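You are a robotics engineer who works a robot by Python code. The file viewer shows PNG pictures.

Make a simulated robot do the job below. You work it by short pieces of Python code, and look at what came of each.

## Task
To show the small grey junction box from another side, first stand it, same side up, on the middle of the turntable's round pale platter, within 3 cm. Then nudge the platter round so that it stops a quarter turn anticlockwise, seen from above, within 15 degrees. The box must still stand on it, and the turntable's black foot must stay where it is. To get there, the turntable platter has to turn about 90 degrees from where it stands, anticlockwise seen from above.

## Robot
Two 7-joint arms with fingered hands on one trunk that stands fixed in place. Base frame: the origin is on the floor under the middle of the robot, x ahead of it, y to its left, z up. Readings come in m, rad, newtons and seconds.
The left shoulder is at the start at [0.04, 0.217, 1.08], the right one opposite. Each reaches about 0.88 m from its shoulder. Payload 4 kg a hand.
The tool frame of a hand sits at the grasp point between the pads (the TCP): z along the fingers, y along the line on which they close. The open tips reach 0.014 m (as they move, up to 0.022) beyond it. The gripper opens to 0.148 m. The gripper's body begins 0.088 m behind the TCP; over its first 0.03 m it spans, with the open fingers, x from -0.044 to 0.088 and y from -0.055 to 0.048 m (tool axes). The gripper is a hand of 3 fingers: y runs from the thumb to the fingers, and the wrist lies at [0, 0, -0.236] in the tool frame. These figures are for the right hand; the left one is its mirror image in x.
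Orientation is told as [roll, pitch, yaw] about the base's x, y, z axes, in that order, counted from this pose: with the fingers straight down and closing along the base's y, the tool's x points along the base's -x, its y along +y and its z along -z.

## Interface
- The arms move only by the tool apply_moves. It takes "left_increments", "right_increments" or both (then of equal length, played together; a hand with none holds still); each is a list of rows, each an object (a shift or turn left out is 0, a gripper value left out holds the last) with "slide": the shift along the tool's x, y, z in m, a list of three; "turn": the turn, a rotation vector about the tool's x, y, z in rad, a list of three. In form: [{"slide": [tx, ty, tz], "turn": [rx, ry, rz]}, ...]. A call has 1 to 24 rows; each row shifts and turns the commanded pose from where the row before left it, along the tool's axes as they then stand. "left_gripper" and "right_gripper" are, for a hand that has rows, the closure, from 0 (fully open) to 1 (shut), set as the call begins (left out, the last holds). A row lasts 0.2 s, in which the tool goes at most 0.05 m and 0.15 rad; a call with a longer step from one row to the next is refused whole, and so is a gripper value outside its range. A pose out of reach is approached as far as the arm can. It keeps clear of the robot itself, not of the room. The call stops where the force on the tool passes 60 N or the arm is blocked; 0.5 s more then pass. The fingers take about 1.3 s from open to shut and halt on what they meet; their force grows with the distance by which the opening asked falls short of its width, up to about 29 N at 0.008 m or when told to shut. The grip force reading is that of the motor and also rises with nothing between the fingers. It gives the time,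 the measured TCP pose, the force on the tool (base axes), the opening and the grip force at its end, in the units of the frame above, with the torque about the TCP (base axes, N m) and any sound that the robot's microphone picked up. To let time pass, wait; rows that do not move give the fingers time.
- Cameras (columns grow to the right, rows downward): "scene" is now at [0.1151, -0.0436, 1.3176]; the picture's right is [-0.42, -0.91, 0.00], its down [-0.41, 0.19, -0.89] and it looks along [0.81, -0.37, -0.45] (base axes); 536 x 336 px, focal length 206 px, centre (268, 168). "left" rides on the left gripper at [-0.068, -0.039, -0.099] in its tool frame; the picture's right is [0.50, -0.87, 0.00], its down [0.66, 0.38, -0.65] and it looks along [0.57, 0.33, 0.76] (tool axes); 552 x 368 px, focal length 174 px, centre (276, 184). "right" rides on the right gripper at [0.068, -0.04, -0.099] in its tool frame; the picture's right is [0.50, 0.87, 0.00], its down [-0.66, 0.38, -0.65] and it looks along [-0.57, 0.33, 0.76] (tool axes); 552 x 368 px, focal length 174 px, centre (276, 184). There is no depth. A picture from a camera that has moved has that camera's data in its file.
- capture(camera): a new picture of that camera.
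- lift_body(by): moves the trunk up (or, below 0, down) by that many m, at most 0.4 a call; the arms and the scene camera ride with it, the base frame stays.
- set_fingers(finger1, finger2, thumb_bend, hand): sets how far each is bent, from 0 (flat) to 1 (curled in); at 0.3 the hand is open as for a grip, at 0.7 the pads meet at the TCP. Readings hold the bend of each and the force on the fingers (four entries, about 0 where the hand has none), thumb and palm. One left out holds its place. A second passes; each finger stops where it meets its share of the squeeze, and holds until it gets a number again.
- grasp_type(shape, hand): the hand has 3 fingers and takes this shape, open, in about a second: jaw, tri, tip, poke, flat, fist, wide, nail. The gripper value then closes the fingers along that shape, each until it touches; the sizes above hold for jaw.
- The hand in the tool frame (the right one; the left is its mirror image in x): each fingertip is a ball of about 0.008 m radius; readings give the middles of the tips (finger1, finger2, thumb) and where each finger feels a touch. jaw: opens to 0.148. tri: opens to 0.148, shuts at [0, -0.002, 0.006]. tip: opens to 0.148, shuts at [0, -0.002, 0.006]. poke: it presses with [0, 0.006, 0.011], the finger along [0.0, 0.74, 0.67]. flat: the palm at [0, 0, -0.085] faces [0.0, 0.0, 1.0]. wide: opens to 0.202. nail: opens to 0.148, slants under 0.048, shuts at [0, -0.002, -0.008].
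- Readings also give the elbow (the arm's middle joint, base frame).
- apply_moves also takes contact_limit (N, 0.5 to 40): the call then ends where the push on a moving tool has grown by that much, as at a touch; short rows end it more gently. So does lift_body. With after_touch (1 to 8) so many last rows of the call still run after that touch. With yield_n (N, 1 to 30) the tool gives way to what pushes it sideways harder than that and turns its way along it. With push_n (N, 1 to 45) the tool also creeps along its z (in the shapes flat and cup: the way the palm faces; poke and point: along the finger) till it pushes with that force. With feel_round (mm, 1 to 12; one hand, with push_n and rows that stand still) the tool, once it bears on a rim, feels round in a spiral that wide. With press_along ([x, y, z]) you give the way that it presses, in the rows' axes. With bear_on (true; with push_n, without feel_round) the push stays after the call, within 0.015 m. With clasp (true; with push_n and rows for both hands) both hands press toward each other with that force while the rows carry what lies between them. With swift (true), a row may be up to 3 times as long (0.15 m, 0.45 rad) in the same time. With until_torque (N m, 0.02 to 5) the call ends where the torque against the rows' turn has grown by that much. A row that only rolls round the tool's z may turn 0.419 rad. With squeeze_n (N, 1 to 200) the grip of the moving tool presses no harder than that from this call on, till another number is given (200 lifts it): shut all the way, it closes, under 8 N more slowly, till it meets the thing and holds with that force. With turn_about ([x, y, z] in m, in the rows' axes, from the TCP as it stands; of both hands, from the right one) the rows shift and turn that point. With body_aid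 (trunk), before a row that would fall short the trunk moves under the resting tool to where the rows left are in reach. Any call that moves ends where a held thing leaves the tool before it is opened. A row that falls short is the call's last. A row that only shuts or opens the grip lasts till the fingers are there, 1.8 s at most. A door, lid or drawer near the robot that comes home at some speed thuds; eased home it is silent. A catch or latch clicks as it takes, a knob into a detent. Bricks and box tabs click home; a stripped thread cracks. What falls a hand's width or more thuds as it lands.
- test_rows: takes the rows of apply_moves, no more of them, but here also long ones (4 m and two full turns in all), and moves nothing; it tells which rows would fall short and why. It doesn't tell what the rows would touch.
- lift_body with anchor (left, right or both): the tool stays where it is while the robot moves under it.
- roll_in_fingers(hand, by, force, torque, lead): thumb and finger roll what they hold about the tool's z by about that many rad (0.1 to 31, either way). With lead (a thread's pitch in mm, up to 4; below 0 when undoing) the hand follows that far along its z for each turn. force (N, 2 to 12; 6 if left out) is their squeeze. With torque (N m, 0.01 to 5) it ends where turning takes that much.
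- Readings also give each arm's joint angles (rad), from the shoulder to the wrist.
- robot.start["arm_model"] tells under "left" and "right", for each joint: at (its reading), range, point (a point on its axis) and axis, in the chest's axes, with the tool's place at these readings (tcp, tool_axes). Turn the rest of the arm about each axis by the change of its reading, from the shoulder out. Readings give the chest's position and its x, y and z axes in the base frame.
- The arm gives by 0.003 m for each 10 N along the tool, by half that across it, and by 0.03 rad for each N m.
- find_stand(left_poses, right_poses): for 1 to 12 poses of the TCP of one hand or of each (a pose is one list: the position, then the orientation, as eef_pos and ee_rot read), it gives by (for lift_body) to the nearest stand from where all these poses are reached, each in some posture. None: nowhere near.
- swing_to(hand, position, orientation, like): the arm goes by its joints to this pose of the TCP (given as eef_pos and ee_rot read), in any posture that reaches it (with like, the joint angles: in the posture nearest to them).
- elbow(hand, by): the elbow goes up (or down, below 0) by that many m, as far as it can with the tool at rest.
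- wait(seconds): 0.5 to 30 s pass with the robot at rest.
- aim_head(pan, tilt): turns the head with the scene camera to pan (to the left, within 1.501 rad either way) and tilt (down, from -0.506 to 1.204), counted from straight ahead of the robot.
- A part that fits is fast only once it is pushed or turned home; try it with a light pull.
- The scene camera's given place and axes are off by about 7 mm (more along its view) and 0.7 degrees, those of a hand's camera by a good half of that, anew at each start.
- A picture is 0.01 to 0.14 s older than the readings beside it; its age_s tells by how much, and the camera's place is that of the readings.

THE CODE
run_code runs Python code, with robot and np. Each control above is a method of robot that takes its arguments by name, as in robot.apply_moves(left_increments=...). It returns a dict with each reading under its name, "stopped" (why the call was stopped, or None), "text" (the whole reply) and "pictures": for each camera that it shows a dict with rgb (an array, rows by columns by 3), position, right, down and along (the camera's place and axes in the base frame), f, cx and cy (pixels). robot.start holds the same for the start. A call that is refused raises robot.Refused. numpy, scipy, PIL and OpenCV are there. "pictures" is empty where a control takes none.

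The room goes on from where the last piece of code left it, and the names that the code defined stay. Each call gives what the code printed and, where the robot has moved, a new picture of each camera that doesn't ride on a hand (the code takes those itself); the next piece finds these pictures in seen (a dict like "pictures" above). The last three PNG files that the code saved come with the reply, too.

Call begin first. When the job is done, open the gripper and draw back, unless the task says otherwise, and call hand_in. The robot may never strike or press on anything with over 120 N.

Request:
begin()

```text
The code runs in /workdir/runs/start0.
clock: 0.0
left_eef_pos: [0.5091, -0.0045, 1.085]
left_ee_rot: [0.001, 0.001, 0.0]
left_contact_force: [0.4, -0.4, -0.1]
left_moment: [-0.02, 0.01, 0.0]
left_finger_gap: 0.1479
left_finger_force: 0.0
left_shape: jaw
left_bend: [0.3, 0.3, 0.3]
left_finger forces: [0.0, 0.1, 0.0, 0.0, 0.1, 0.0]
left_fingertips: [[-0.0714, 0.0403, 0.0062], [0.071, 0.041, 0.0059], [0.0007, -0.0813, 0.0055]]
left_joint angles: [2.126, 0.11, -1.705, 1.194, -1.759, 2.114, -1.213]
left_elbow: [0.3546, 0.2264, 1.2709]
right_eef_pos: [0.3665, -0.4073, 1.1027]
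right_ee_rot: [0.002, -0.001, -0.001]
right_contact_force: [0.9, 0.0, 0.2]
right_moment: [0.01, 0.01, -0.02]
right_finger_gap: 0.1479
right_finger_force: 0.1
right_shape: jaw
right_bend: [0.3, 0.3, 0.3]
right_finger forces: [0.0, 0.0, 0.1, 0.0, 0.0, 0.1]
right_fingertips: [[0.0712, 0.0408, 0.006], [-0.0709, 0.0411, 0.0056], [-0.0005, -0.0818, 0.0065]]
right_joint angles: [-0.096, 2.309, 0.291, 1.785, -1.421, 1.871, 1.33]
right_elbow: [0.0908, -0.4793, 1.3265]
trunk travel left (down, up): [-0.25, 0.256]
chest position: [0.0033, -0.0017, 1.0791]
chest axes: [[1.0, 0.0002, -0.0038], [-0.0002, 1.0, 0.0017], [0.0038, -0.0017, 1.0]]
head pan, tilt: [-0.431, 0.459]
at 0 s; pictures: scene
```

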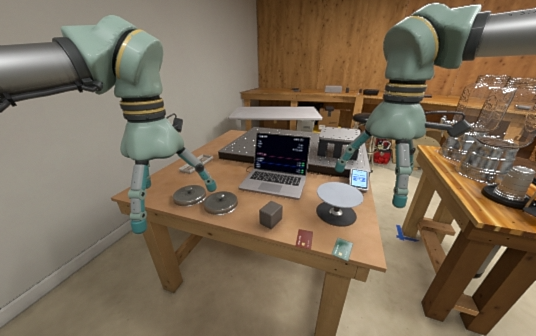

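```python
import numpy as np, cv2
from PIL import Image
print({k:v for k,v in robot.start.items() if k not in ('pictures','text')})
def save(p,name,scale=3,crop=None):
    im=Image.fromarray(p['rgb'])
    if crop: im=im.crop(crop)
    im=im.resize((int(im.width*scale),int(im.height*scale)),Image.BICUBIC); im.save(name)
p=robot.start['pictures']['scene']
print({k:v for k,v in p.items() if k!='rgb'})
save(p,'s.png',5,(160,110,420,290))
r=robot.capture(camera='right'); print(r['text']); save(r['pictures']['right'],'r.png',2)
r=robot.capture(camera='left'); print(r['text']); save(r['pictures']['left'],'l.png',2)
```

```text
{'stopped': None, 'clock': 0.0, 'left_eef_pos': [0.5091, -0.0045, 1.085], 'left_ee_rot': [0.001, 0.001, 0.0], 'left_contact_force': [0.4, -0.4, -0.1], 'left_moment': [-0.02, 0.01, 0.0], 'left_finger_gap': 0.1479, 'left_finger_force': 0.0, 'left_shape': 'jaw', 'left_bend': [0.3, 0.3, 0.3], 'left_finger forces': [0.0, 0.1, 0.0, 0.0, 0.1, 0.0], 'left_fingertips': [[-0.0714, 0.0403, 0.0062], [0.071, 0.041, 0.0059], [0.0007, -0.0813, 0.0055]], 'left_joint angles': [2.126, 0.11, -1.705, 1.194, -1.759, 2.114, -1.213], 'left_elbow': [0.3546, 0.2264, 1.2709], 'right_eef_pos': [0.3665, -0.4073, 1.1027], 'right_ee_rot': [0.002, -0.001, -0.001], 'right_contact_force': [0.9, 0.0, 0.2], 'right_moment': [0.01, 0.01, -0.02], 'right_finger_gap': 0.1479, 'right_finger_force': 0.1, 'right_shape': 'jaw', 'right_bend': [0.3, 0.3, 0.3], 'right_finger forces': [0.0, 0.0, 0.1, 0.0, 0.0, 0.1], 'right_fingertips': [[0.0712, 0.0408, 0.006], [-0.0709, 0.0411, 0.0056], [-0.0005, -0.0818, 0.0065]], 'right_joint angles': [-0.096, 2.309, 0.291, 1.785, -1.421, 1.871, 1.33], 'right_elbow': [0.0908, -0.4793, 1.3265], 'trunk travel left (down, up)': [-0.25, 0.256], 'chest position': [0.0033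, -0.0017, 1.0791], 'chest axes': [[1.0, 0.0002, -0.0038], [-0.0002, 1.0, 0.0017], [0.0038, -0.0017, 1.0]], 'head pan, tilt': [-0.431, 0.459], 'arm_model': {'left': {'at': [2.12564, 0.11013, -1.70606, 1.19346, -1.75999, 2.11447, -1.21213], 'range': [[-1.15192, 2.96706], [-0.40143, 2.56563], [-2.56563, 2.56563], [0.03491, 2.51327], [-2.86234, 2.86234], [-2.86234, 2.86234], [-3.00197, 3.00197]], 'point': [[0.0359, 0.1483, 0.0007], [0.0359, 0.2184, 0.0006], [0.1282, 0.2306, 0.0583], [0.3486, 0.2293, 0.1913], [0.4115, 0.1655, 0.2193], [0.4989, 0.0003, 0.2463], [0.4993, 0.0001, 0.1913]], 'axis': [[0.0, -1.0, 0.0017], [-0.53, 0.0015, 0.848], [-0.8429, -0.1108, -0.5266], [0.5126, 0.1325, -0.8483], [-0.4627, 0.8749, -0.143], [0.3002, 0.8122, 0.5002], [-0.0068, 0.0025, 1.0]], 'slides': [False, False, False, False, False, False, False], 'tcp': [0.5005, -0.0003, 0.0106], 'tool_axes': [[-1.0, -0.0005, -0.0068], [-0.0005, 1.0, -0.0025], [0.0068, -0.0025, -1.0]]}, 'right': {'at': [-0.09582, 2.30872, 0.29164, 1.78617, -1.42052, 1.87047, 1.33081], 'range': [[-1.15192, 2.96706], [-0.40143, 2.56563], [-2.56563, 2.56563], [0.03491, 2.51327], [-2.86234, 2.86234], [-2.86234, 2.86234], [-3.00197, 3.00197]], 'point': [[0.0359, -0.1445, 0.0012], [0.0359, -0.2147, 0.0013], [0.0426, -0.2956, 0.0749], [0.0877, -0.4787, 0.2502], [0.1791, -0.4683, 0.2687], [0.3562, -0.4027, 0.2644], [0.3566, -0.4028, 0.2094]], 'axis': [[0.0, -1.0, 0.0017], [-0.9958, 0.0002, 0.0918], [0.0617, -0.7387, 0.6712], [-0.2213, 0.6456, 0.7309], [0.9376, 0.347, -0.0227], [0.2105, 0.8397, -0.5006], [0.0073, -0.0023, -1.0]], 'slides': [False, False, False, False, False, False, False], 'tcp': [0.3579, -0.4033, 0.0287], 'tool_axes': [[-1.0, 0.0012, -0.0073], [0.0012, 1.0, -0.0023], [0.0073, -0.0023, -1.0]]}}}
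{'position': array([ 0.1151, -0.0436,  1.3176]), 'right': array([-0.4171, -0.9089,  0.    ]), 'down': array([-0.4062,  0.1864, -0.8946]), 'along': array([ 0.813 , -0.3732, -0.4469]), 'f': 205.5, 'cx': 268.0, 'cy': 168.0, 'age_s': 0.114}
taken
taken
at 0 s; pictures: s.png, r.png, l.png
```

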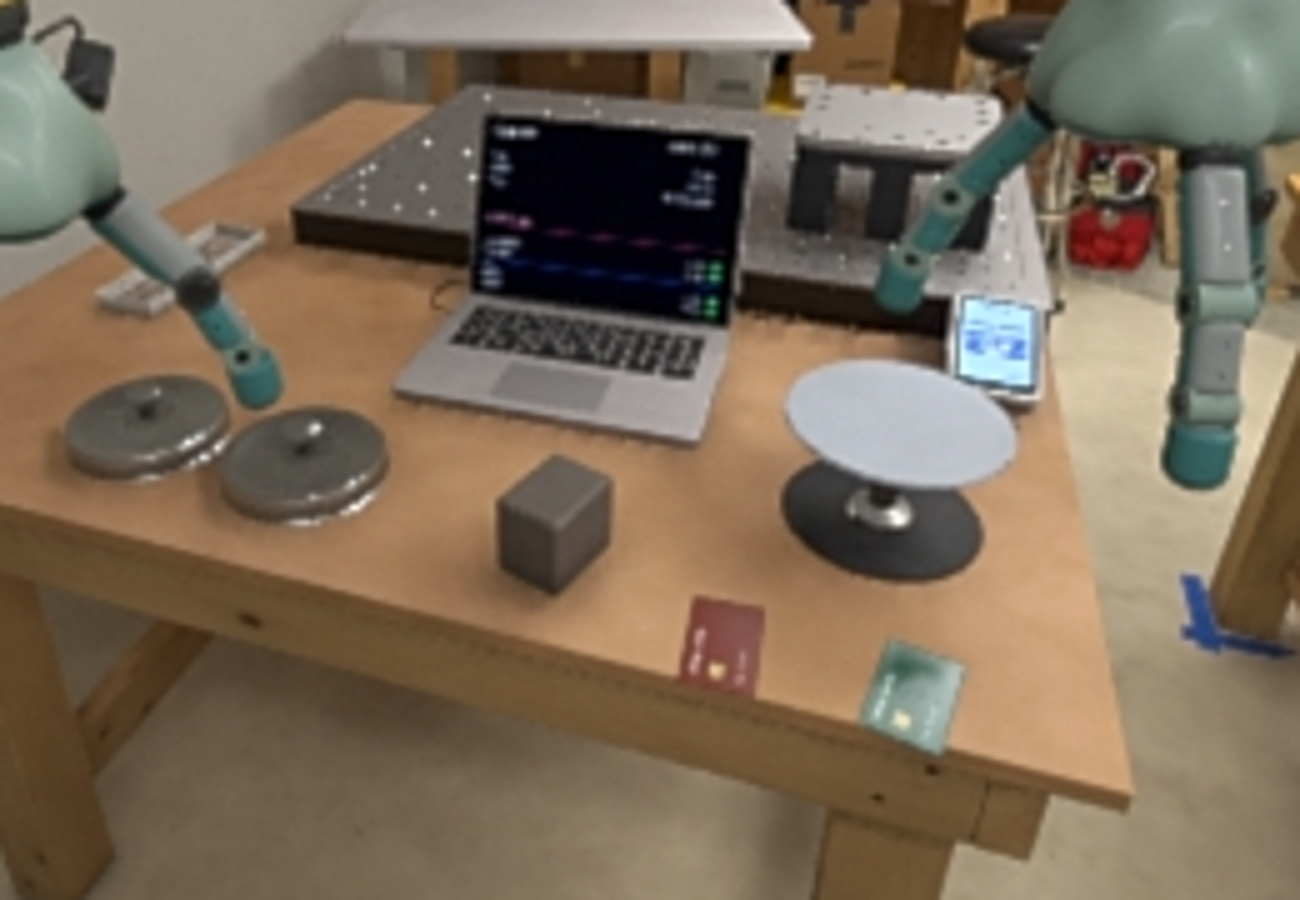

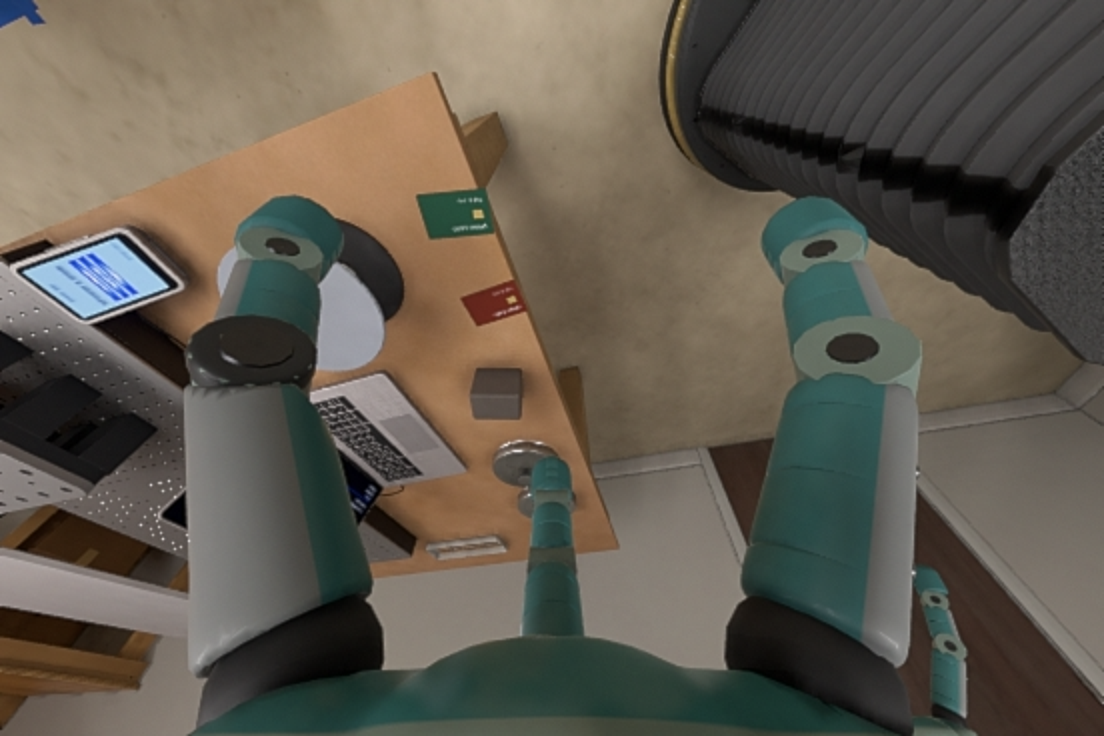

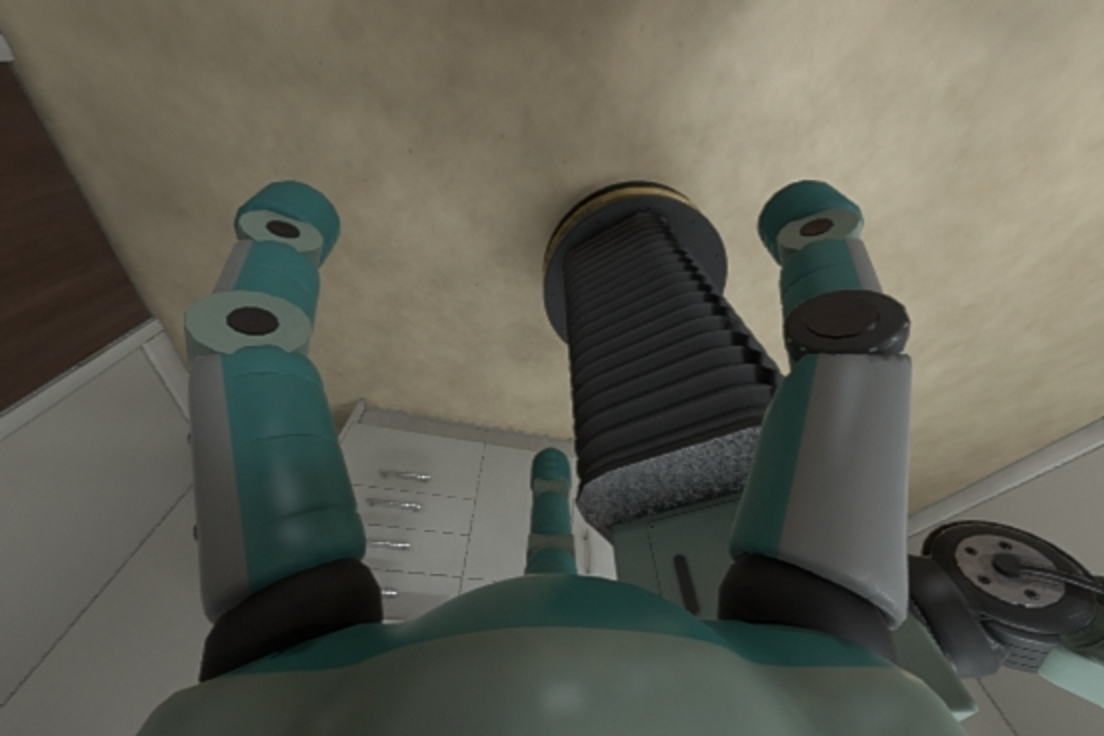

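```python
from scipy.spatial.transform import Rotation as Rot
S0=robot.start['pictures']['scene']
R0=robot.capture(camera='right')['pictures']['right']
def ray(p,u,v):
    d=p['along']+p['right']*(u-p['cx'])/p['f']+p['down']*(v-p['cy'])/p['f']
    return np.array(p['position']),d/np.linalg.norm(d)
def tri(*obs):
    A=np.zeros((3,3));b=np.zeros(3);rs=[]
    for p,u,v in obs:
        o,d=ray(p,u,v);M=np.eye(3)-np.outer(d,d);A+=M;b+=M@o;rs.append((M,o))
    x=np.linalg.solve(A,b)
    return x.round(4),[round(float(np.linalg.norm(M@(x-o))),4) for M,o in rs]
def onz(p,u,v,z):
    o,d=ray(p,u,v);return (o+d*(z-o[2])/d[2])
def proj(p,X):
    d=np.asarray(X)-p['position'];z=d@p['along']
    return np.stack([p['cx']+p['f']*(d@p['right'])/z,p['cy']+p['f']*(d@p['down'])/z],-1)
s=lambda u,v:(S0,160+u/5,110+v/5)
rr=lambda u,v:(R0,u/2,v/2)
print('corner',tri(s(1130,797),rr(433,72)))
print('green',tri(s(890,640),rr(429,238)),tri(s(965,660),rr(417,195)),tri(s(940,755),rr(487,188)))
print('red',tri(s(695,595),rr(476,326)),tri(s(765,607),rr(461,298)))
print('laptop',tri(s(697,440),rr(385,372)),tri(s(395,390),rr(467,470)))
save(R0,'r.png',6,(90,80,290,250))
save(S0,'s.png',10,(250,170,380,250))
```

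```text
corner (array([ 0.3541, -0.5443,  0.7616]), [0.0058, 0.0058])
green (array([ 0.511 , -0.4982,  0.7663]), [0.0045, 0.0045]) (array([ 0.4662, -0.523 ,  0.7769]), [0.0034, 0.0034]) (array([ 0.4219, -0.4584,  0.7671]), [0.0048, 0.0048])
red (array([ 0.6079, -0.3976,  0.7642]), [0.0029, 0.0029]) (array([ 0.5703, -0.4338,  0.7702]), [0.0029, 0.0029])
laptop (array([ 0.7535, -0.4923,  0.7832]), [0.0001, 0.0001]) (array([ 0.9637, -0.2747,  0.7742]), [0.0009, 0.0009])
at 0 s; pictures: r.png, s.png
```

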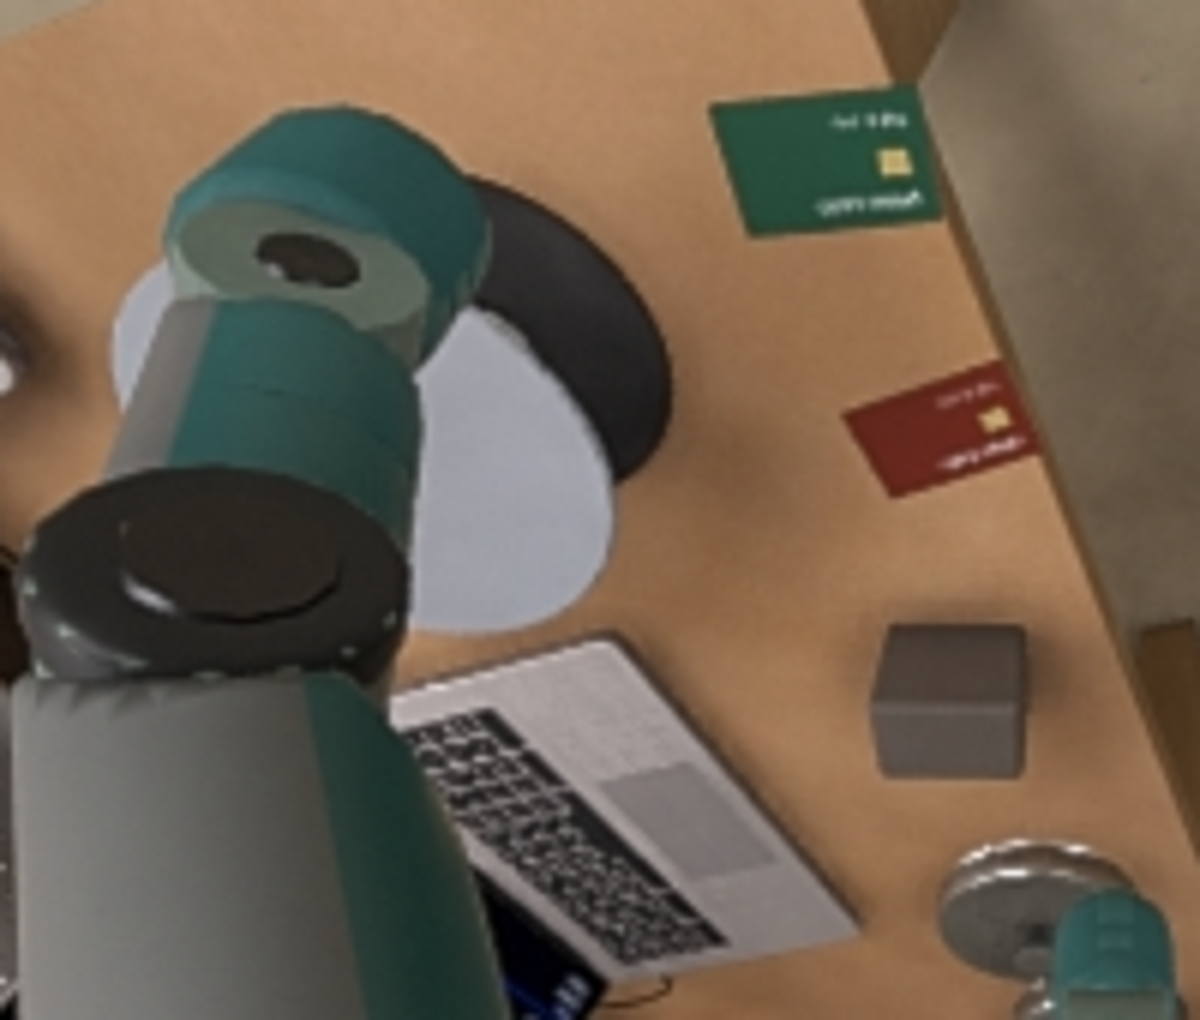

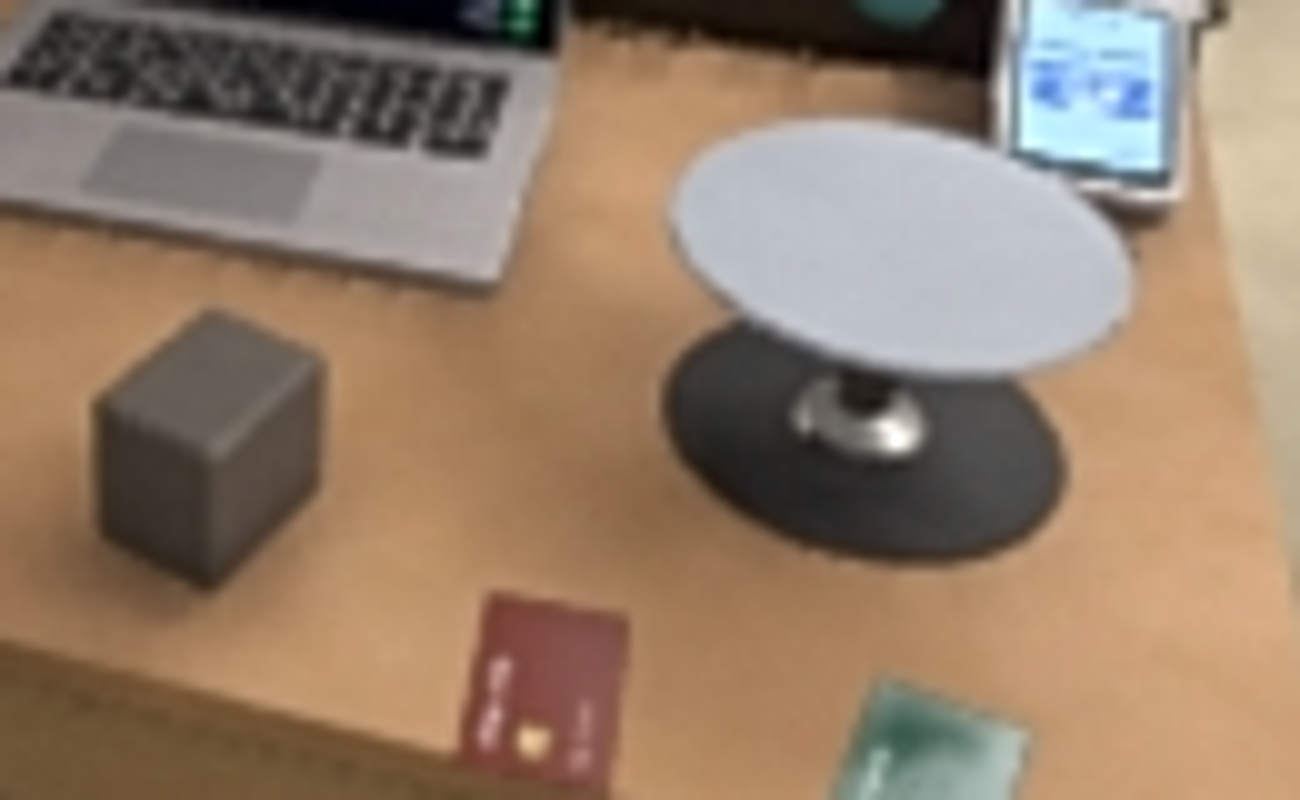

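```python
s=lambda u,v:(S0,250+u/10,170+v/10)
rr=lambda u,v:(R0,90+u/6,80+v/6)
print('B',tri(s(328,360),rr(872,705)))
print('C',tri(s(212,452),rr(1025,705)))
print('D',tri(s(95,402),rr(1022,778)))
print('A',tri(s(215,310),rr(882,776)))
print('Cb',tri(s(208,592),rr(1027,625)))
print('Bb',tri(s(322,490),rr(890,625)))
from scipy.optimize import least_squares
def fitcircle(obs,x0,fixz=None):
    def res(x):
        z=x[2] if fixz is None else fixz
        return [np.linalg.norm(onz(p,u,v,z)[:2]-x[:2])-x[3] for p,u,v in obs]
    r=least_squares(res,x0);return r.x.round(4),np.abs(r.fun).max().round(4)
pl=[s(672,215),s(720,145),s(840,118),s(980,143),s(1090,205),s(1133,280),s(1080,352),s(970,377),s(830,350),s(720,290)]
pl2=[rr(112,345),rr(160,265),rr(500,320),rr(580,400),rr(613,510),rr(580,595),rr(490,632),rr(420,628)]
print(fitcircle(pl+pl2,[.55,-.55,.85,.09]))
ft=[s(662,405),s(700,340),s(700,485),s(800,545),s(920,565),s(1030,535),s(1068,470),s(1030,395)]
ft2=[rr(480,178),rr(570,220),rr(650,310),rr(672,390),rr(650,455)]
print(fitcircle(ft+ft2,[.55,-.55,.77,.09]))
```

```text
B (array([ 0.6804, -0.3653,  0.8317]), [0.0023, 0.0023])
C (array([ 0.6437, -0.299 ,  0.8339]), [0.0001, 0.0001])
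D (array([ 0.696 , -0.2743,  0.8293]), [0.0017, 0.0017])
A (array([ 0.73  , -0.3406,  0.8303]), [0.0023, 0.0023])
Cb (array([ 0.6491, -0.2995,  0.7651]), [0.0018, 0.0018])
Bb (array([ 0.683 , -0.3656,  0.7666]), [0.0035, 0.0035])
(array([ 0.6112, -0.5779,  0.8707,  0.0857]), np.float64(0.0053))
(array([ 0.6203, -0.586 ,  0.7668,  0.081 ]), np.float64(0.0067))
at 0 s; pictures: none, as the robot has not moved
```

```python
H=np.diag([-1.,1,-1])
def Rof(rpy): return Rot.from_euler('xyz',rpy).as_matrix()@H
def rpyof(R): return Rot.from_matrix(R@H).as_euler('xyz')
last=dict(robot.start)
def upd(r):
    global last
    last=r; return r
def pose(h='right'): return np.array(last[h+'_eef_pos']),Rof(last[h+'_ee_rot'])
def rows_path(poses,p0,R0_):
    rows=[];p,R=p0,R0_
    for q,Q in poses:
        rows.append({'slide':(R.T@(q-p)).tolist(),'turn':Rot.from_matrix(R.T@Q).as_rotvec().tolist()});p,R=q,Q
    return rows
def line(p0,Ra,p1,Rb,step=0.03,ast=0.1):
    rv=Rot.from_matrix(Ra.T@Rb).as_rotvec()
    n=max(1,int(np.ceil(max(np.linalg.norm(p1-p0)/step,np.linalg.norm(rv)/ast))))
    return [(p0+(p1-p0)*i/n,Ra@Rot.from_rotvec(rv*i/n).as_matrix()) for i in range(1,n+1)]
def brief(r,h='right'):
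    print('stop',r['stopped'],'t',r.get('clock'),'pos',r[h+'_eef_pos'],'rot',r[h+'_ee_rot'],'F',r[h+'_contact_force'],'M',r[h+'_moment'],'gap',r[h+'_finger_gap'],'ff',r[h+'_finger forces'])
    for k in r:
        if 'sound' in k: print(k,r[k])
def goto(p1,R1=None,h='right',step=0.03,ast=0.1,test=False,**kw):
    p0,Ra=pose(h);p1=np.array(p1,float)
    if R1 is None:R1=Ra
    rows=rows_path(line(p0,Ra,p1,R1,step,ast),p0,Ra)
    if test:
        return print(robot.test_rows(**{h+'_increments':rows[:24]})['text'])
    for i in range(0,len(rows),24):
        r=upd(robot.apply_moves(**{h+'_increments':rows[i:i+24]},**kw))
        if r['stopped']:break
    brief(r,h);return r
def cap(c='right'): return robot.capture(camera=c)['pictures'][c]
print(onz(S0,418,150,.85),onz(S0,480,215,.85))
goto([0.47,-0.62,1.06],Rof([0,0,0]),test=True)
r=goto([0.47,-0.62,1.06],Rof([0,0,0]))
print(r['text'])
R1=cap();save(R1,'r.png',2.5)
```

```text
[ 0.80548146 -1.37957936  0.85      ] [ 0.32309976 -0.95382916  0.85      ]
every row is in reach
right fingertips at the last pose, as now bent (base frame): [[0.397, -0.577, 1.057], [0.539, -0.577, 1.056], [0.469, -0.7, 1.057]]
stop None t 3.1 pos [0.4673, -0.6199, 1.0632] rot [0.002, 0.001, -0.001] F [-0.7, -0.9, -0.7] M [0.02, -0.03, -0.01] gap 0.1479 ff [0.0, 0.0, 0.0, 0.0, 0.0, 0.1]
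clock: 3.1
left_eef_pos: [0.5091, -0.0046, 1.0848]
left_ee_rot: [0.001, 0.001, 0.0]
left_contact_force: [-0.2, 0.9, 0.1]
left_moment: [-0.03, -0.01, 0.01]
left_finger_gap: 0.1479
left_finger_force: 0.1
left_shape: jaw
left_bend: [0.3, 0.3, 0.3]
left_finger forces: [0.1, 0.0, 0.0, 0.1, 0.0, 0.0]
left_fingertips: [[-0.0714, 0.0403, 0.0062], [0.071, 0.041, 0.0059], [0.0007, -0.0813, 0.0055]]
left_joint angles: [2.126, 0.112, -1.705, 1.197, -1.759, 2.115, -1.211]
left_elbow: [0.3527, 0.2269, 1.2664]
right_eef_pos: [0.4673, -0.6199, 1.0632]
right_ee_rot: [0.002, 0.001, -0.001]
right_contact_force: [-0.7, -0.9, -0.7]
right_moment: [0.02, -0.03, -0.01]
right_finger_gap: 0.1479
right_finger_force: 0.0
right_shape: jaw
right_bend: [0.3, 0.3, 0.3]
right_finger forces: [0.0, 0.0, 0.0, 0.0, 0.0, 0.1]
right_fingertips: [[0.0712, 0.0408, 0.006], [-0.0709, 0.0411, 0.0056], [-0.0005, -0.0818, 0.0065]]
right_joint angles: [-0.682, 2.344, 0.18, 0.721, -1.381, 1.997, 0.438]
right_elbow: [0.2277, -0.4748, 1.2621]
right joints allow a turn about the tool's z of: [2.618, -3.316]
trunk travel left (down, up): [-0.25, 0.256]
chest position: [0.0046, -0.0024, 1.0794]
chest axes: [[1.0, 0.0, -0.0043], [0.0, 1.0, 0.0021], [0.0043, -0.0021, 1.0]]
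head pan, tilt: [-0.431, 0.459]
at 3 s; pictures: scene, r.png
```

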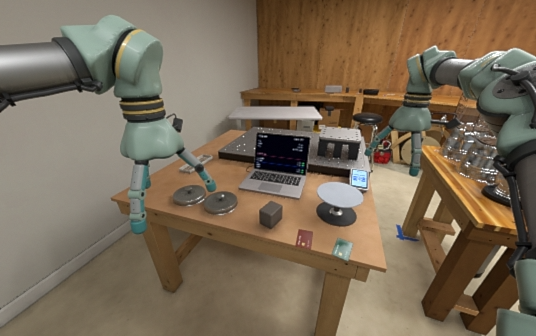

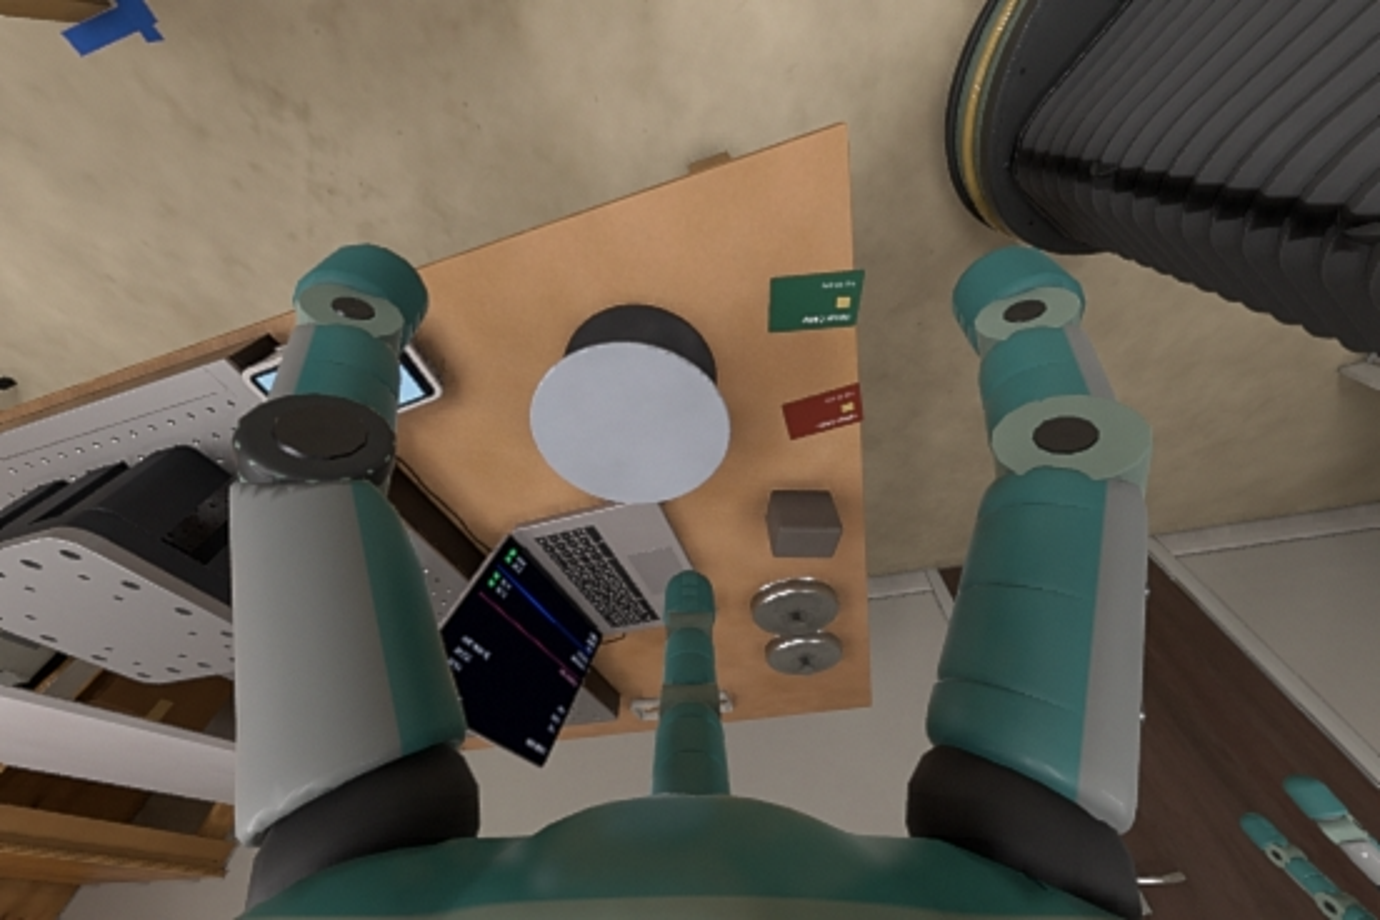

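```python
r=goto([0.545,-0.59,0.97],Rof([0,0,0]))
R2=cap();save(R2,'r2.png',2.5)
r=goto([0.60,-0.35,0.95],Rof([0,0,0]))
R3=cap();save(R3,'r3.png',2.5)
```

```text
stop None t 5.4 pos [0.5462, -0.589, 0.9689] rot [0.002, 0.001, 0.001] F [0.6, 0.3, -0.5] M [-0.02, 0.02, -0.01] gap 0.1479 ff [0.0, 0.0, 0.1, 0.0, 0.0, 0.1]
stop None t 7.7 pos [0.5997, -0.3481, 0.9503] rot [-0.005, -0.001, -0.003] F [0.0, 0.5, 0.4] M [0.06, 0.01, -0.02] gap 0.1479 ff [0.0, 0.0, 0.1, 0.0, 0.0, 0.1]
at 8 s; pictures: scene, r2.png, r3.png
```

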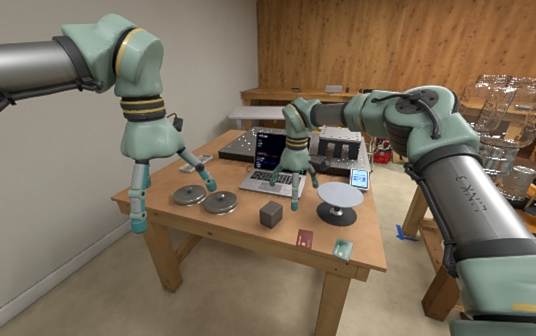

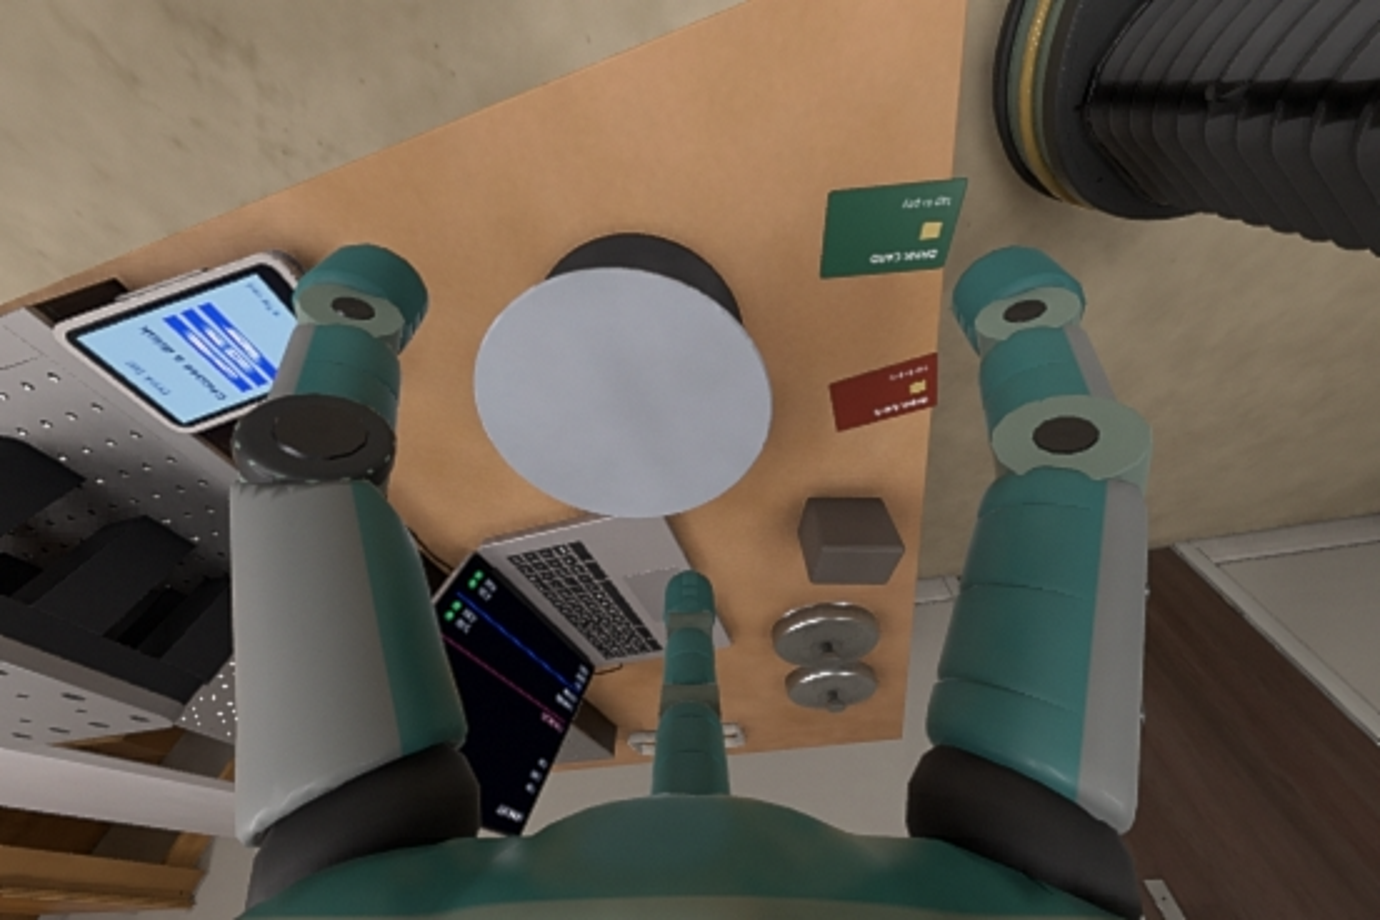

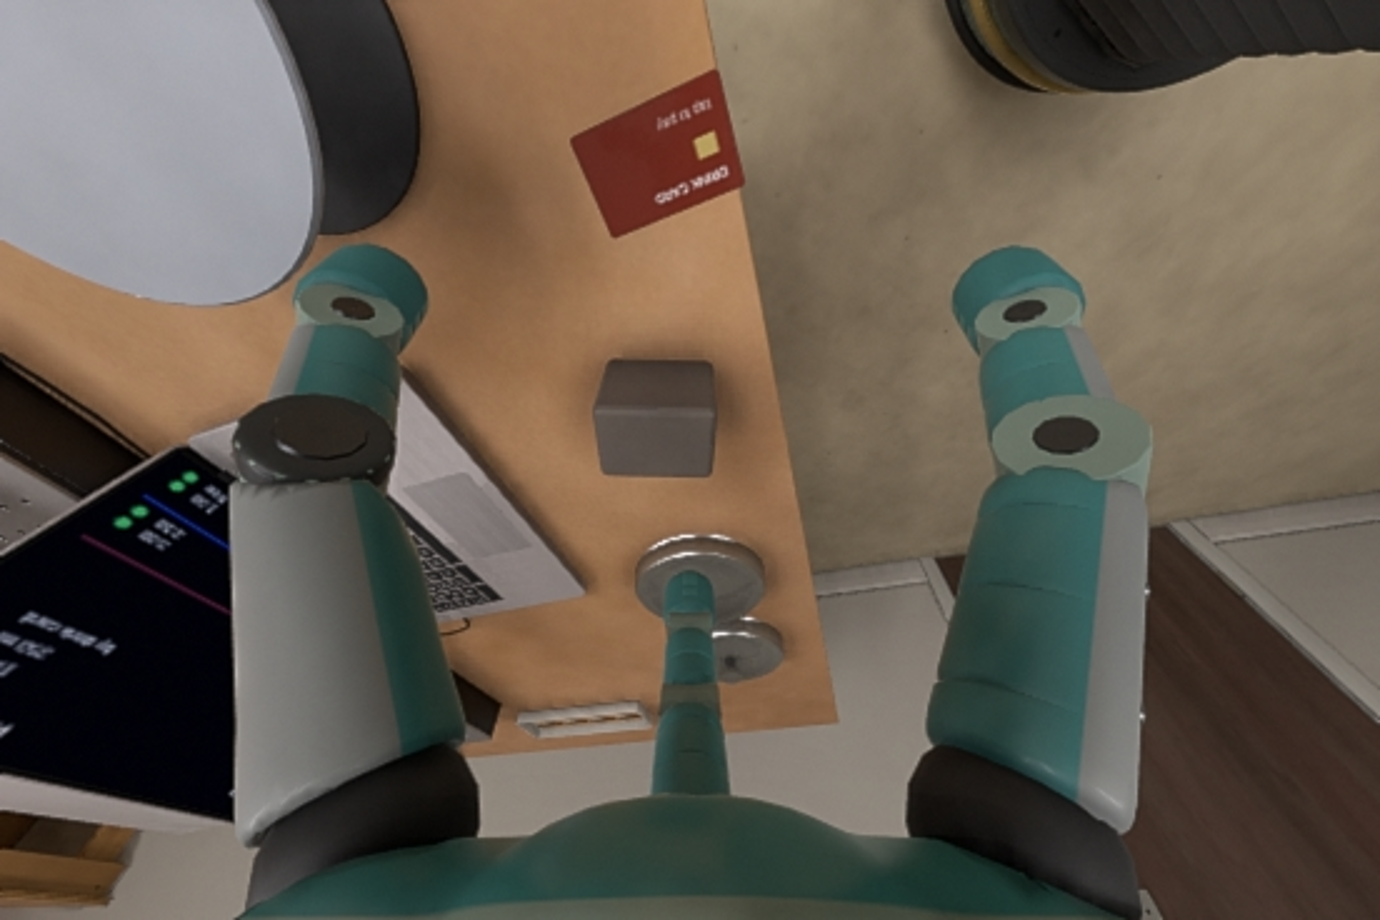

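```python
k=2.5
a=lambda p,u,v:(p,u/k,v/k)
B=tri(a(R3,594,408),a(R2,798,543),a(R1,766,526));C=tri(a(R3,717,410),a(R2,905,545),a(R1,843,528))
D=tri(a(R3,712,477),a(R2,888,584),a(R1,833,557));A=tri(a(R3,601,475),a(R2,808,583),a(R1,774,557))
Bb=tri(a(R3,606,359),a(R2,808,497),a(R1,770,490));Cb=tri(a(R3,713,361),a(R2,882,498),a(R1,829,490))
for n in 'A B C D Bb Cb'.split():print(n,eval(n))
print('card',tri(a(R3,570,138),a(R2,828,384),a(R1,782,405)),tri(a(R3,613,239),a(R2,838,432),a(R1,790,440)))
def platter_pts(p,seed):
    im=p['rgb'].astype(int)
    m=((im[...,2]-im[...,0]>2)&(im.sum(2)>380)&(im[...,2]>=im[...,1])).astype(np.uint8)
    n,lab=cv2.connectedComponents(m,connectivity=4)
    mm=(lab==lab[seed[1],seed[0]]).astype(np.uint8)
    c=max(cv2.findContours(mm,cv2.RETR_EXTERNAL,cv2.CHAIN_APPROX_NONE)[0],key=len)[:,0]
    h=cv2.convexHull(c)[:,0]
    return [(p,u+.5,v+.5) for u,v in h if 2<u<im.shape[1]-3 and 2<v<im.shape[0]-3]
o1=platter_pts(R1,(252,168));o2=platter_pts(R2,(250,155));o3=platter_pts(R3,(60,60))
def fitc(obs,x0):
    f=lambda x:[np.linalg.norm(onz(p,u,v,x[2])[:2]-x[:2])-x[3] for p,u,v in obs]
    r=least_squares(f,x0,loss='soft_l1',f_scale=0.001);return r.x.round(4),np.median(np.abs(r.fun)).round(4)
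print(fitc(o1+o2+o3,[.61,-.58,.87,.087]),fitc(o1+o2,[.61,-.58,.87,.087]),fitc(o2+o3,[.61,-.58,.87,.087]))
print(last['right_joint angles'],last['chest position'],last["right joints allow a turn about the tool's z of"])
```

```text
A (array([ 0.743 , -0.3393,  0.8225]), [0.0011, 0.0011, 0.0015])
B (array([ 0.7197, -0.3625,  0.7948]), [0.005, 0.0031, 0.0023])
C (array([ 0.6588, -0.2959,  0.8169]), [0.0008, 0.0017, 0.0009])
D (array([ 0.7056, -0.2709,  0.8221]), [0.0011, 0.001, 0.0008])
Bb (array([ 0.6942, -0.367 ,  0.7582]), [0.0008, 0.0018, 0.0016])
Cb (array([ 0.6584, -0.2974,  0.755 ]), [0.0003, 0.0011, 0.0013])
card (array([ 0.5838, -0.4349,  0.7539]), [0.0003, 0.0003, 0.0007]) (array([ 0.6181, -0.3946,  0.7542]), [0.0009, 0.0013, 0.001])
(array([ 0.6306, -0.5856,  0.8521,  0.0861]), np.float64(0.0007)) (array([ 0.6302, -0.5857,  0.8522,  0.086 ]), np.float64(0.0006)) (array([ 0.6307, -0.5853,  0.8527,  0.0861]), np.float64(0.0007))
[-1.025, 2.555, 0.764, 1.127, -1.452, 1.644, 1.372] [0.0043, -0.0018, 1.0798] [1.571, -4.363]
at 8 s; pictures: none, as the robot has not moved
```

```python
def tilt(yaw,tdir,t):
    yaw,tdir,t=np.radians([yaw,tdir,t])
    d=np.array([np.cos(tdir),np.sin(tdir),0]);ax=np.cross([0,0,-1],d)
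    return Rot.from_rotvec(ax*t).as_matrix()@Rof([0,0,yaw])
def testpath(poses,h='right'):
    p0,Ra=pose(h);print(robot.test_rows(**{h+'_increments':rows_path([(np.array(q,float),Q) for q,Q in poses],p0,Ra)})['text'])
BX=np.array([0.7005,-0.318]);PC=np.array([0.6305,-0.5855]);ZT=0.754;ZP=0.852
for td,t in [(-30,14),(-30,17),(-30,20),(-45,20),(-62,22)]:
    Q=tilt(28.5,td,t);print(td,t,Q[:,2].round(2))
    testpath([([*BX,0.90],Q),([*BX,0.795],Q),([*BX,0.93],Q),([*PC,0.93],Q),([*PC,0.89],Q)])
```

```text
-30 14 [ 0.21 -0.12 -0.97]
right hand would fall short: row 1, 2, 3, 4, 5 (row 1: joint 1, 2 at its end (1 is at the shoulder); short by 0.087 m and 0.419 rad; another posture of the arm reaches the last pose; with body_aid the robot looks for a place from which the rows are in reach)
right fingertips at the last pose, as now bent (base frame): [[0.553, -0.587, 0.866], [0.675, -0.518, 0.884], [0.67, -0.658, 0.9]]
-30 17 [ 0.25 -0.15 -0.96]
right hand would fall short: row 1, 2, 3, 4 (row 1: joint 1, 2 at its end (1 is at the shoulder); short by 0.084 m and 0.419 rad; another posture of the arm reaches the last pose; with body_aid the robot looks for a place from which the rows are in reach)
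right fingertips at the last pose, as now bent (base frame): [[0.554, -0.587, 0.862], [0.676, -0.518, 0.884], [0.67, -0.658, 0.904]]
-30 20 [ 0.3  -0.17 -0.94]
right hand would fall short: row 1, 2, 3, 4 (row 1: joint 1, 2 at its end (1 is at the shoulder); short by 0.08 m and 0.419 rad; another posture of the arm reaches the last pose; with body_aid the robot looks for a place from which the rows are in reach)
right fingertips at the last pose, as now bent (base frame): [[0.555, -0.588, 0.859], [0.676, -0.518, 0.885], [0.669, -0.658, 0.908]]
-45 20 [ 0.24 -0.24 -0.94]
right hand would fall short: row 1, 2, 3, 4 (row 1: joint 1, 2 at its end (1 is at the shoulder); short by 0.09 m and 0.471 rad; another posture of the arm reaches the last pose; with body_aid the robot looks for a place from which the rows are in reach)
right fingertips at the last pose, as now bent (base frame): [[0.554, -0.589, 0.863], [0.677, -0.519, 0.877], [0.669, -0.657, 0.911]]
-62 22 [ 0.18 -0.33 -0.93]
right hand would fall short: row 1, 2, 3, 4 (row 1: joint 1, 2 at its end (1 is at the shoulder); short by 0.095 m and 0.489 rad; another posture of the arm reaches the last pose; with body_aid the robot looks for a place from which the rows are in reach)
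right fingertips at the last pose, as now bent (base frame): [[0.552, -0.59, 0.869], [0.677, -0.522, 0.868], [0.669, -0.656, 0.915]]
at 8 s; pictures: scene
```

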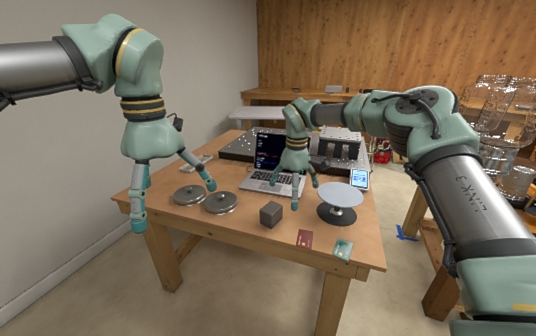

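```python
AM=robot.start['arm_model']['right']
q0=np.array(AM['at']);PT=np.array(AM['point']);AX=np.array(AM['axis']);RG=np.array(AM['range'])
AX=AX/np.linalg.norm(AX,axis=1)[:,None]
TA=np.array(AM['tool_axes']).T
def fk(q,full=False):
    R=np.eye(3);t=np.zeros(3);pts=[]
    for i in range(7):
        pts.append(R@PT[i]+t)
        Ri=Rot.from_rotvec(AX[i]*(q[i]-q0[i])).as_matrix();ti=PT[i]-Ri@PT[i]
        t=R@ti+t;R=R@Ri
    C=np.array(last['chest axes']).T;c=np.array(last['chest position'])
    p=c+C@(R@np.array(AM['tcp'])+t);Q=C@R@TA
    return (p,Q,[c+C@x for x in pts]) if full else (p,Q)
p,Q=fk(last['right_joint angles']);print(p,rpyof(Q),last['right_eef_pos'])
def ik(p,Q,qi,w=0.002):
    def f(q):
        a,A=fk(q);return np.r_[a-p,0.3*Rot.from_matrix(A.T@Q).as_rotvec(),w*(q-qi)]
    r=least_squares(f,np.clip(qi,RG[:,0]+.02,RG[:,1]-.02),bounds=(RG[:,0]+.01,RG[:,1]-.01));return r.x,np.linalg.norm(r.fun[:6])
rng=np.random.default_rng(0)
Qg=tilt(28.5,-30,18)
sol=[]
for i in range(40):
    q,e=ik(np.r_[BX,0.90],Qg,rng.uniform(RG[:,0],RG[:,1]),0.0005)
    if e<0.002:
        m=np.minimum(q-RG[:,0],RG[:,1]-q).min();sol.append((m,q))
for m,q in sorted(sol,key=lambda x:-x[0]):print(round(m,2),q.round(2),fk(q,True)[2][3].round(2))
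```

```text
[ 0.59367828 -0.34669585  0.9534555 ] [-0.00623651 -0.0039195  -0.00124613] [0.5997, -0.3481, 0.9503]
0.5 [ 1.27  0.28 -0.4   0.94  1.23 -2.37 -1.1 ] [ 0.39 -0.31  1.  ]
0.49 [ 1.27  0.28 -0.4   0.94  1.23 -2.37 -1.1 ] [ 0.39 -0.31  1.  ]
0.46 [ 1.24  0.07  0.11  0.94  0.7  -2.4  -1.37] [ 0.39 -0.25  0.99]
0.45 [ 1.24  0.09  0.06  0.94  2.07  2.41 -0.03] [ 0.39 -0.25  0.99]
0.45 [ 1.85  0.46 -2.12  0.94 -1.79  1.43  1.1 ] [ 0.37 -0.36  1.16]
0.39 [ 1.26 -0.01  0.3   0.94  1.85  2.34 -0.11] [ 0.4  -0.22  1.  ]
0.15 [ 1.82 -0.25  2.03  0.94  0.8   1.29  0.12] [ 0.39 -0.15  1.16]
0.14 [ 1.8  -0.26  1.98  0.94 -1.56 -1.32 -2.31] [ 0.39 -0.15  1.15]
0.11 [ 1.59 -0.29  1.44  0.94  1.18  1.66 -0.07] [ 0.4  -0.14  1.09]
0.11 [ 1.67 -0.29  1.64  0.94  1.06  1.53 -0.02] [ 0.4  -0.14  1.11]
0.01 [ 1.98  0.35 -2.56  0.94 -1.3   1.19  1.09] [ 0.37 -0.32  1.2 ]
0.01 [ 1.31  0.35 -0.6   0.94  2.85  2.29  0.41] [ 0.38 -0.33  1.02]
0.01 [ 1.31  0.35 -0.6   0.94  2.85  2.29  0.41] [ 0.38 -0.33  1.02]
0.01 [ 1.98 -0.12  2.56  0.94 -2.28 -1.04 -2.18] [ 0.39 -0.19  1.2 ]
0.01 [ 1.46  0.47 -1.08  0.94 -2.85  2.03  0.74] [ 0.38 -0.36  1.06]
0.01 [ 1.46  0.47 -1.08  0.94 -2.85  2.03  0.74] [ 0.38 -0.36  1.06]
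at 8 s; pictures: none, as the robot has not moved
```

```python
r=goto([0.50,-0.42,1.08],Rof([0,0,0]))
qa=np.array(last['right_joint angles']);print(qa)
Ps=np.array([0.55,-0.40,1.06])
qb,e=ik(Ps,Qg,np.array([1.85,0.46,-2.12,0.94,-1.79,1.43,1.1]));print(qb.round(2),e)
for s_ in np.linspace(0,1,9):
    p,Q,pts=fk(qa+(qb-qa)*s_,True);print(p.round(2),Q[:,2].round(2),pts[3].round(2))
```

```text
stop None t 10.1 pos [0.5007, -0.4209, 1.0794] rot [0.002, 0.004, 0.001] F [0.3, -0.1, -0.3] M [-0.01, 0.01, -0.01] gap 0.1479 ff [0.1, 0.0, 0.1, 0.0, 0.0, 0.0]
[-0.602  2.393  0.592  1.29  -1.525  1.934  1.148]
[ 2.4   0.84 -2.24  1.51 -1.86  1.74  1.05] 2.206408299454868e-05
[ 0.5  -0.42  1.08] [-0. -0. -1.] [ 0.22 -0.45  1.3 ]
[ 0.42 -0.55  1.1 ] [ 0.11  0.01 -0.99] [ 0.12 -0.51  1.29]
[ 0.35 -0.62  1.05] [ 0.18  0.11 -0.98] [ 0.05 -0.55  1.23]
[ 0.33 -0.62  0.97] [ 0.22  0.26 -0.94] [ 0.03 -0.58  1.16]
[ 0.37 -0.58  0.9 ] [ 0.21  0.39 -0.9 ] [ 0.06 -0.58  1.09]
[ 0.43 -0.5   0.88] [ 0.15  0.44 -0.88] [ 0.12 -0.57  1.07]
[ 0.49 -0.43  0.91] [ 0.11  0.36 -0.92] [ 0.19 -0.55  1.09]
[ 0.53 -0.39  0.97] [ 0.15  0.15 -0.98] [ 0.23 -0.52  1.16]
[ 0.55 -0.4   1.06] [ 0.27 -0.15 -0.95] [ 0.23 -0.47  1.26]
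at 10 s; pictures: scene
```

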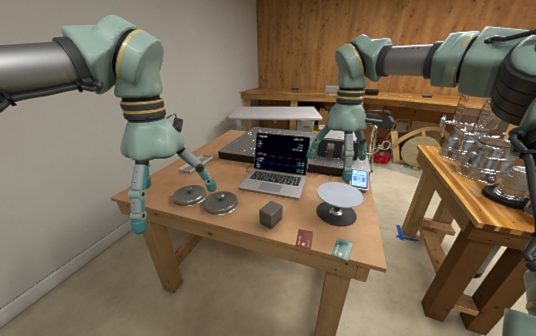

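```python
r=upd(robot.lift_body(by=0.15));brief(r)
try:
    r=upd(robot.swing_to(hand='right',position=(Ps+[0,0,0.15]).tolist(),orientation=rpyof(Qg).tolist(),like=qb.tolist()));brief(r);print(r['right_joint angles'],r['right_elbow'],r['chest position'])
except robot.Refused as e: print('refused',e)
```

```text
stop None t 12.5 pos [0.4999, -0.4231, 1.2296] rot [0.002, 0.005, 0.001] F [-0.9, -0.1, -0.4] M [-0.01, -0.01, 0.01] gap 0.1479 ff [0.0, 0.0, 0.0, 0.1, 0.0, 0.1]
stop None t 19.3 pos [0.5494, -0.401, 1.2085] rot [-0.271, -0.163, 0.52] F [-0.8, -0.2, -0.1] M [-0.02, 0.0, 0.01] gap 0.1479 ff [0.0, 0.1, 0.1, 0.0, 0.1, 0.0]
[2.393, 0.86, -2.201, 1.538, -1.902, 1.777, 1.051] [0.2268, -0.4788, 1.4033] [0.0061, -0.0029, 1.229]
at 19 s; pictures: scene
```

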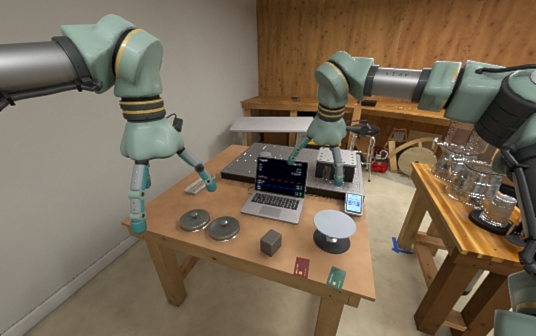

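```python
S1=seen['scene']
r=upd(robot.lift_body(by=-0.15));brief(r)
for td,t in [(-30,12),(-30,14),(-30,17),(-45,17),(-62,20)]:
    Q=tilt(28.5,td,t);print(td,t,Q[:,2].round(2))
    testpath([([*BX,0.90],Q),([*BX,0.795],Q),([*BX,0.93],Q),([*PC,0.93],Q),([*PC,0.89],Q)])
```

```text
stop None t 21.7 pos [0.5486, -0.3992, 1.063] rot [-0.272, -0.165, 0.522] F [-0.2, -0.2, -0.3] M [0.01, -0.02, 0.0] gap 0.1479 ff [0.0, 0.1, 0.0, 0.0, 0.1, 0.1]
-30 12 [ 0.18 -0.1  -0.98]
right hand would fall short: row 4, 5 (row 4: the arm is stretched; short by 0.018 m and 0.0 rad; another posture of the arm reaches the last pose; with body_aid the robot looks for a place from which the rows are in reach)
right fingertips at the last pose, as now bent (base frame): [[0.551, -0.586, 0.867], [0.675, -0.517, 0.882], [0.67, -0.658, 0.896]]
-30 14 [ 0.21 -0.12 -0.97]
every row is in reach
right fingertips at the last pose, as now bent (base frame): [[0.552, -0.586, 0.864], [0.675, -0.517, 0.882], [0.669, -0.658, 0.898]]
-30 17 [ 0.25 -0.15 -0.96]
every row is in reach
right fingertips at the last pose, as now bent (base frame): [[0.553, -0.587, 0.861], [0.675, -0.518, 0.882], [0.669, -0.658, 0.902]]
-45 17 [ 0.21 -0.21 -0.96]
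every row is in reach
right fingertips at the last pose, as now bent (base frame): [[0.552, -0.587, 0.864], [0.676, -0.518, 0.876], [0.669, -0.657, 0.904]]
-62 20 [ 0.16 -0.3  -0.94]
every row is in reach
right fingertips at the last pose, as now bent (base frame): [[0.551, -0.588, 0.868], [0.676, -0.521, 0.867], [0.668, -0.656, 0.91]]
at 22 s; pictures: scene
```

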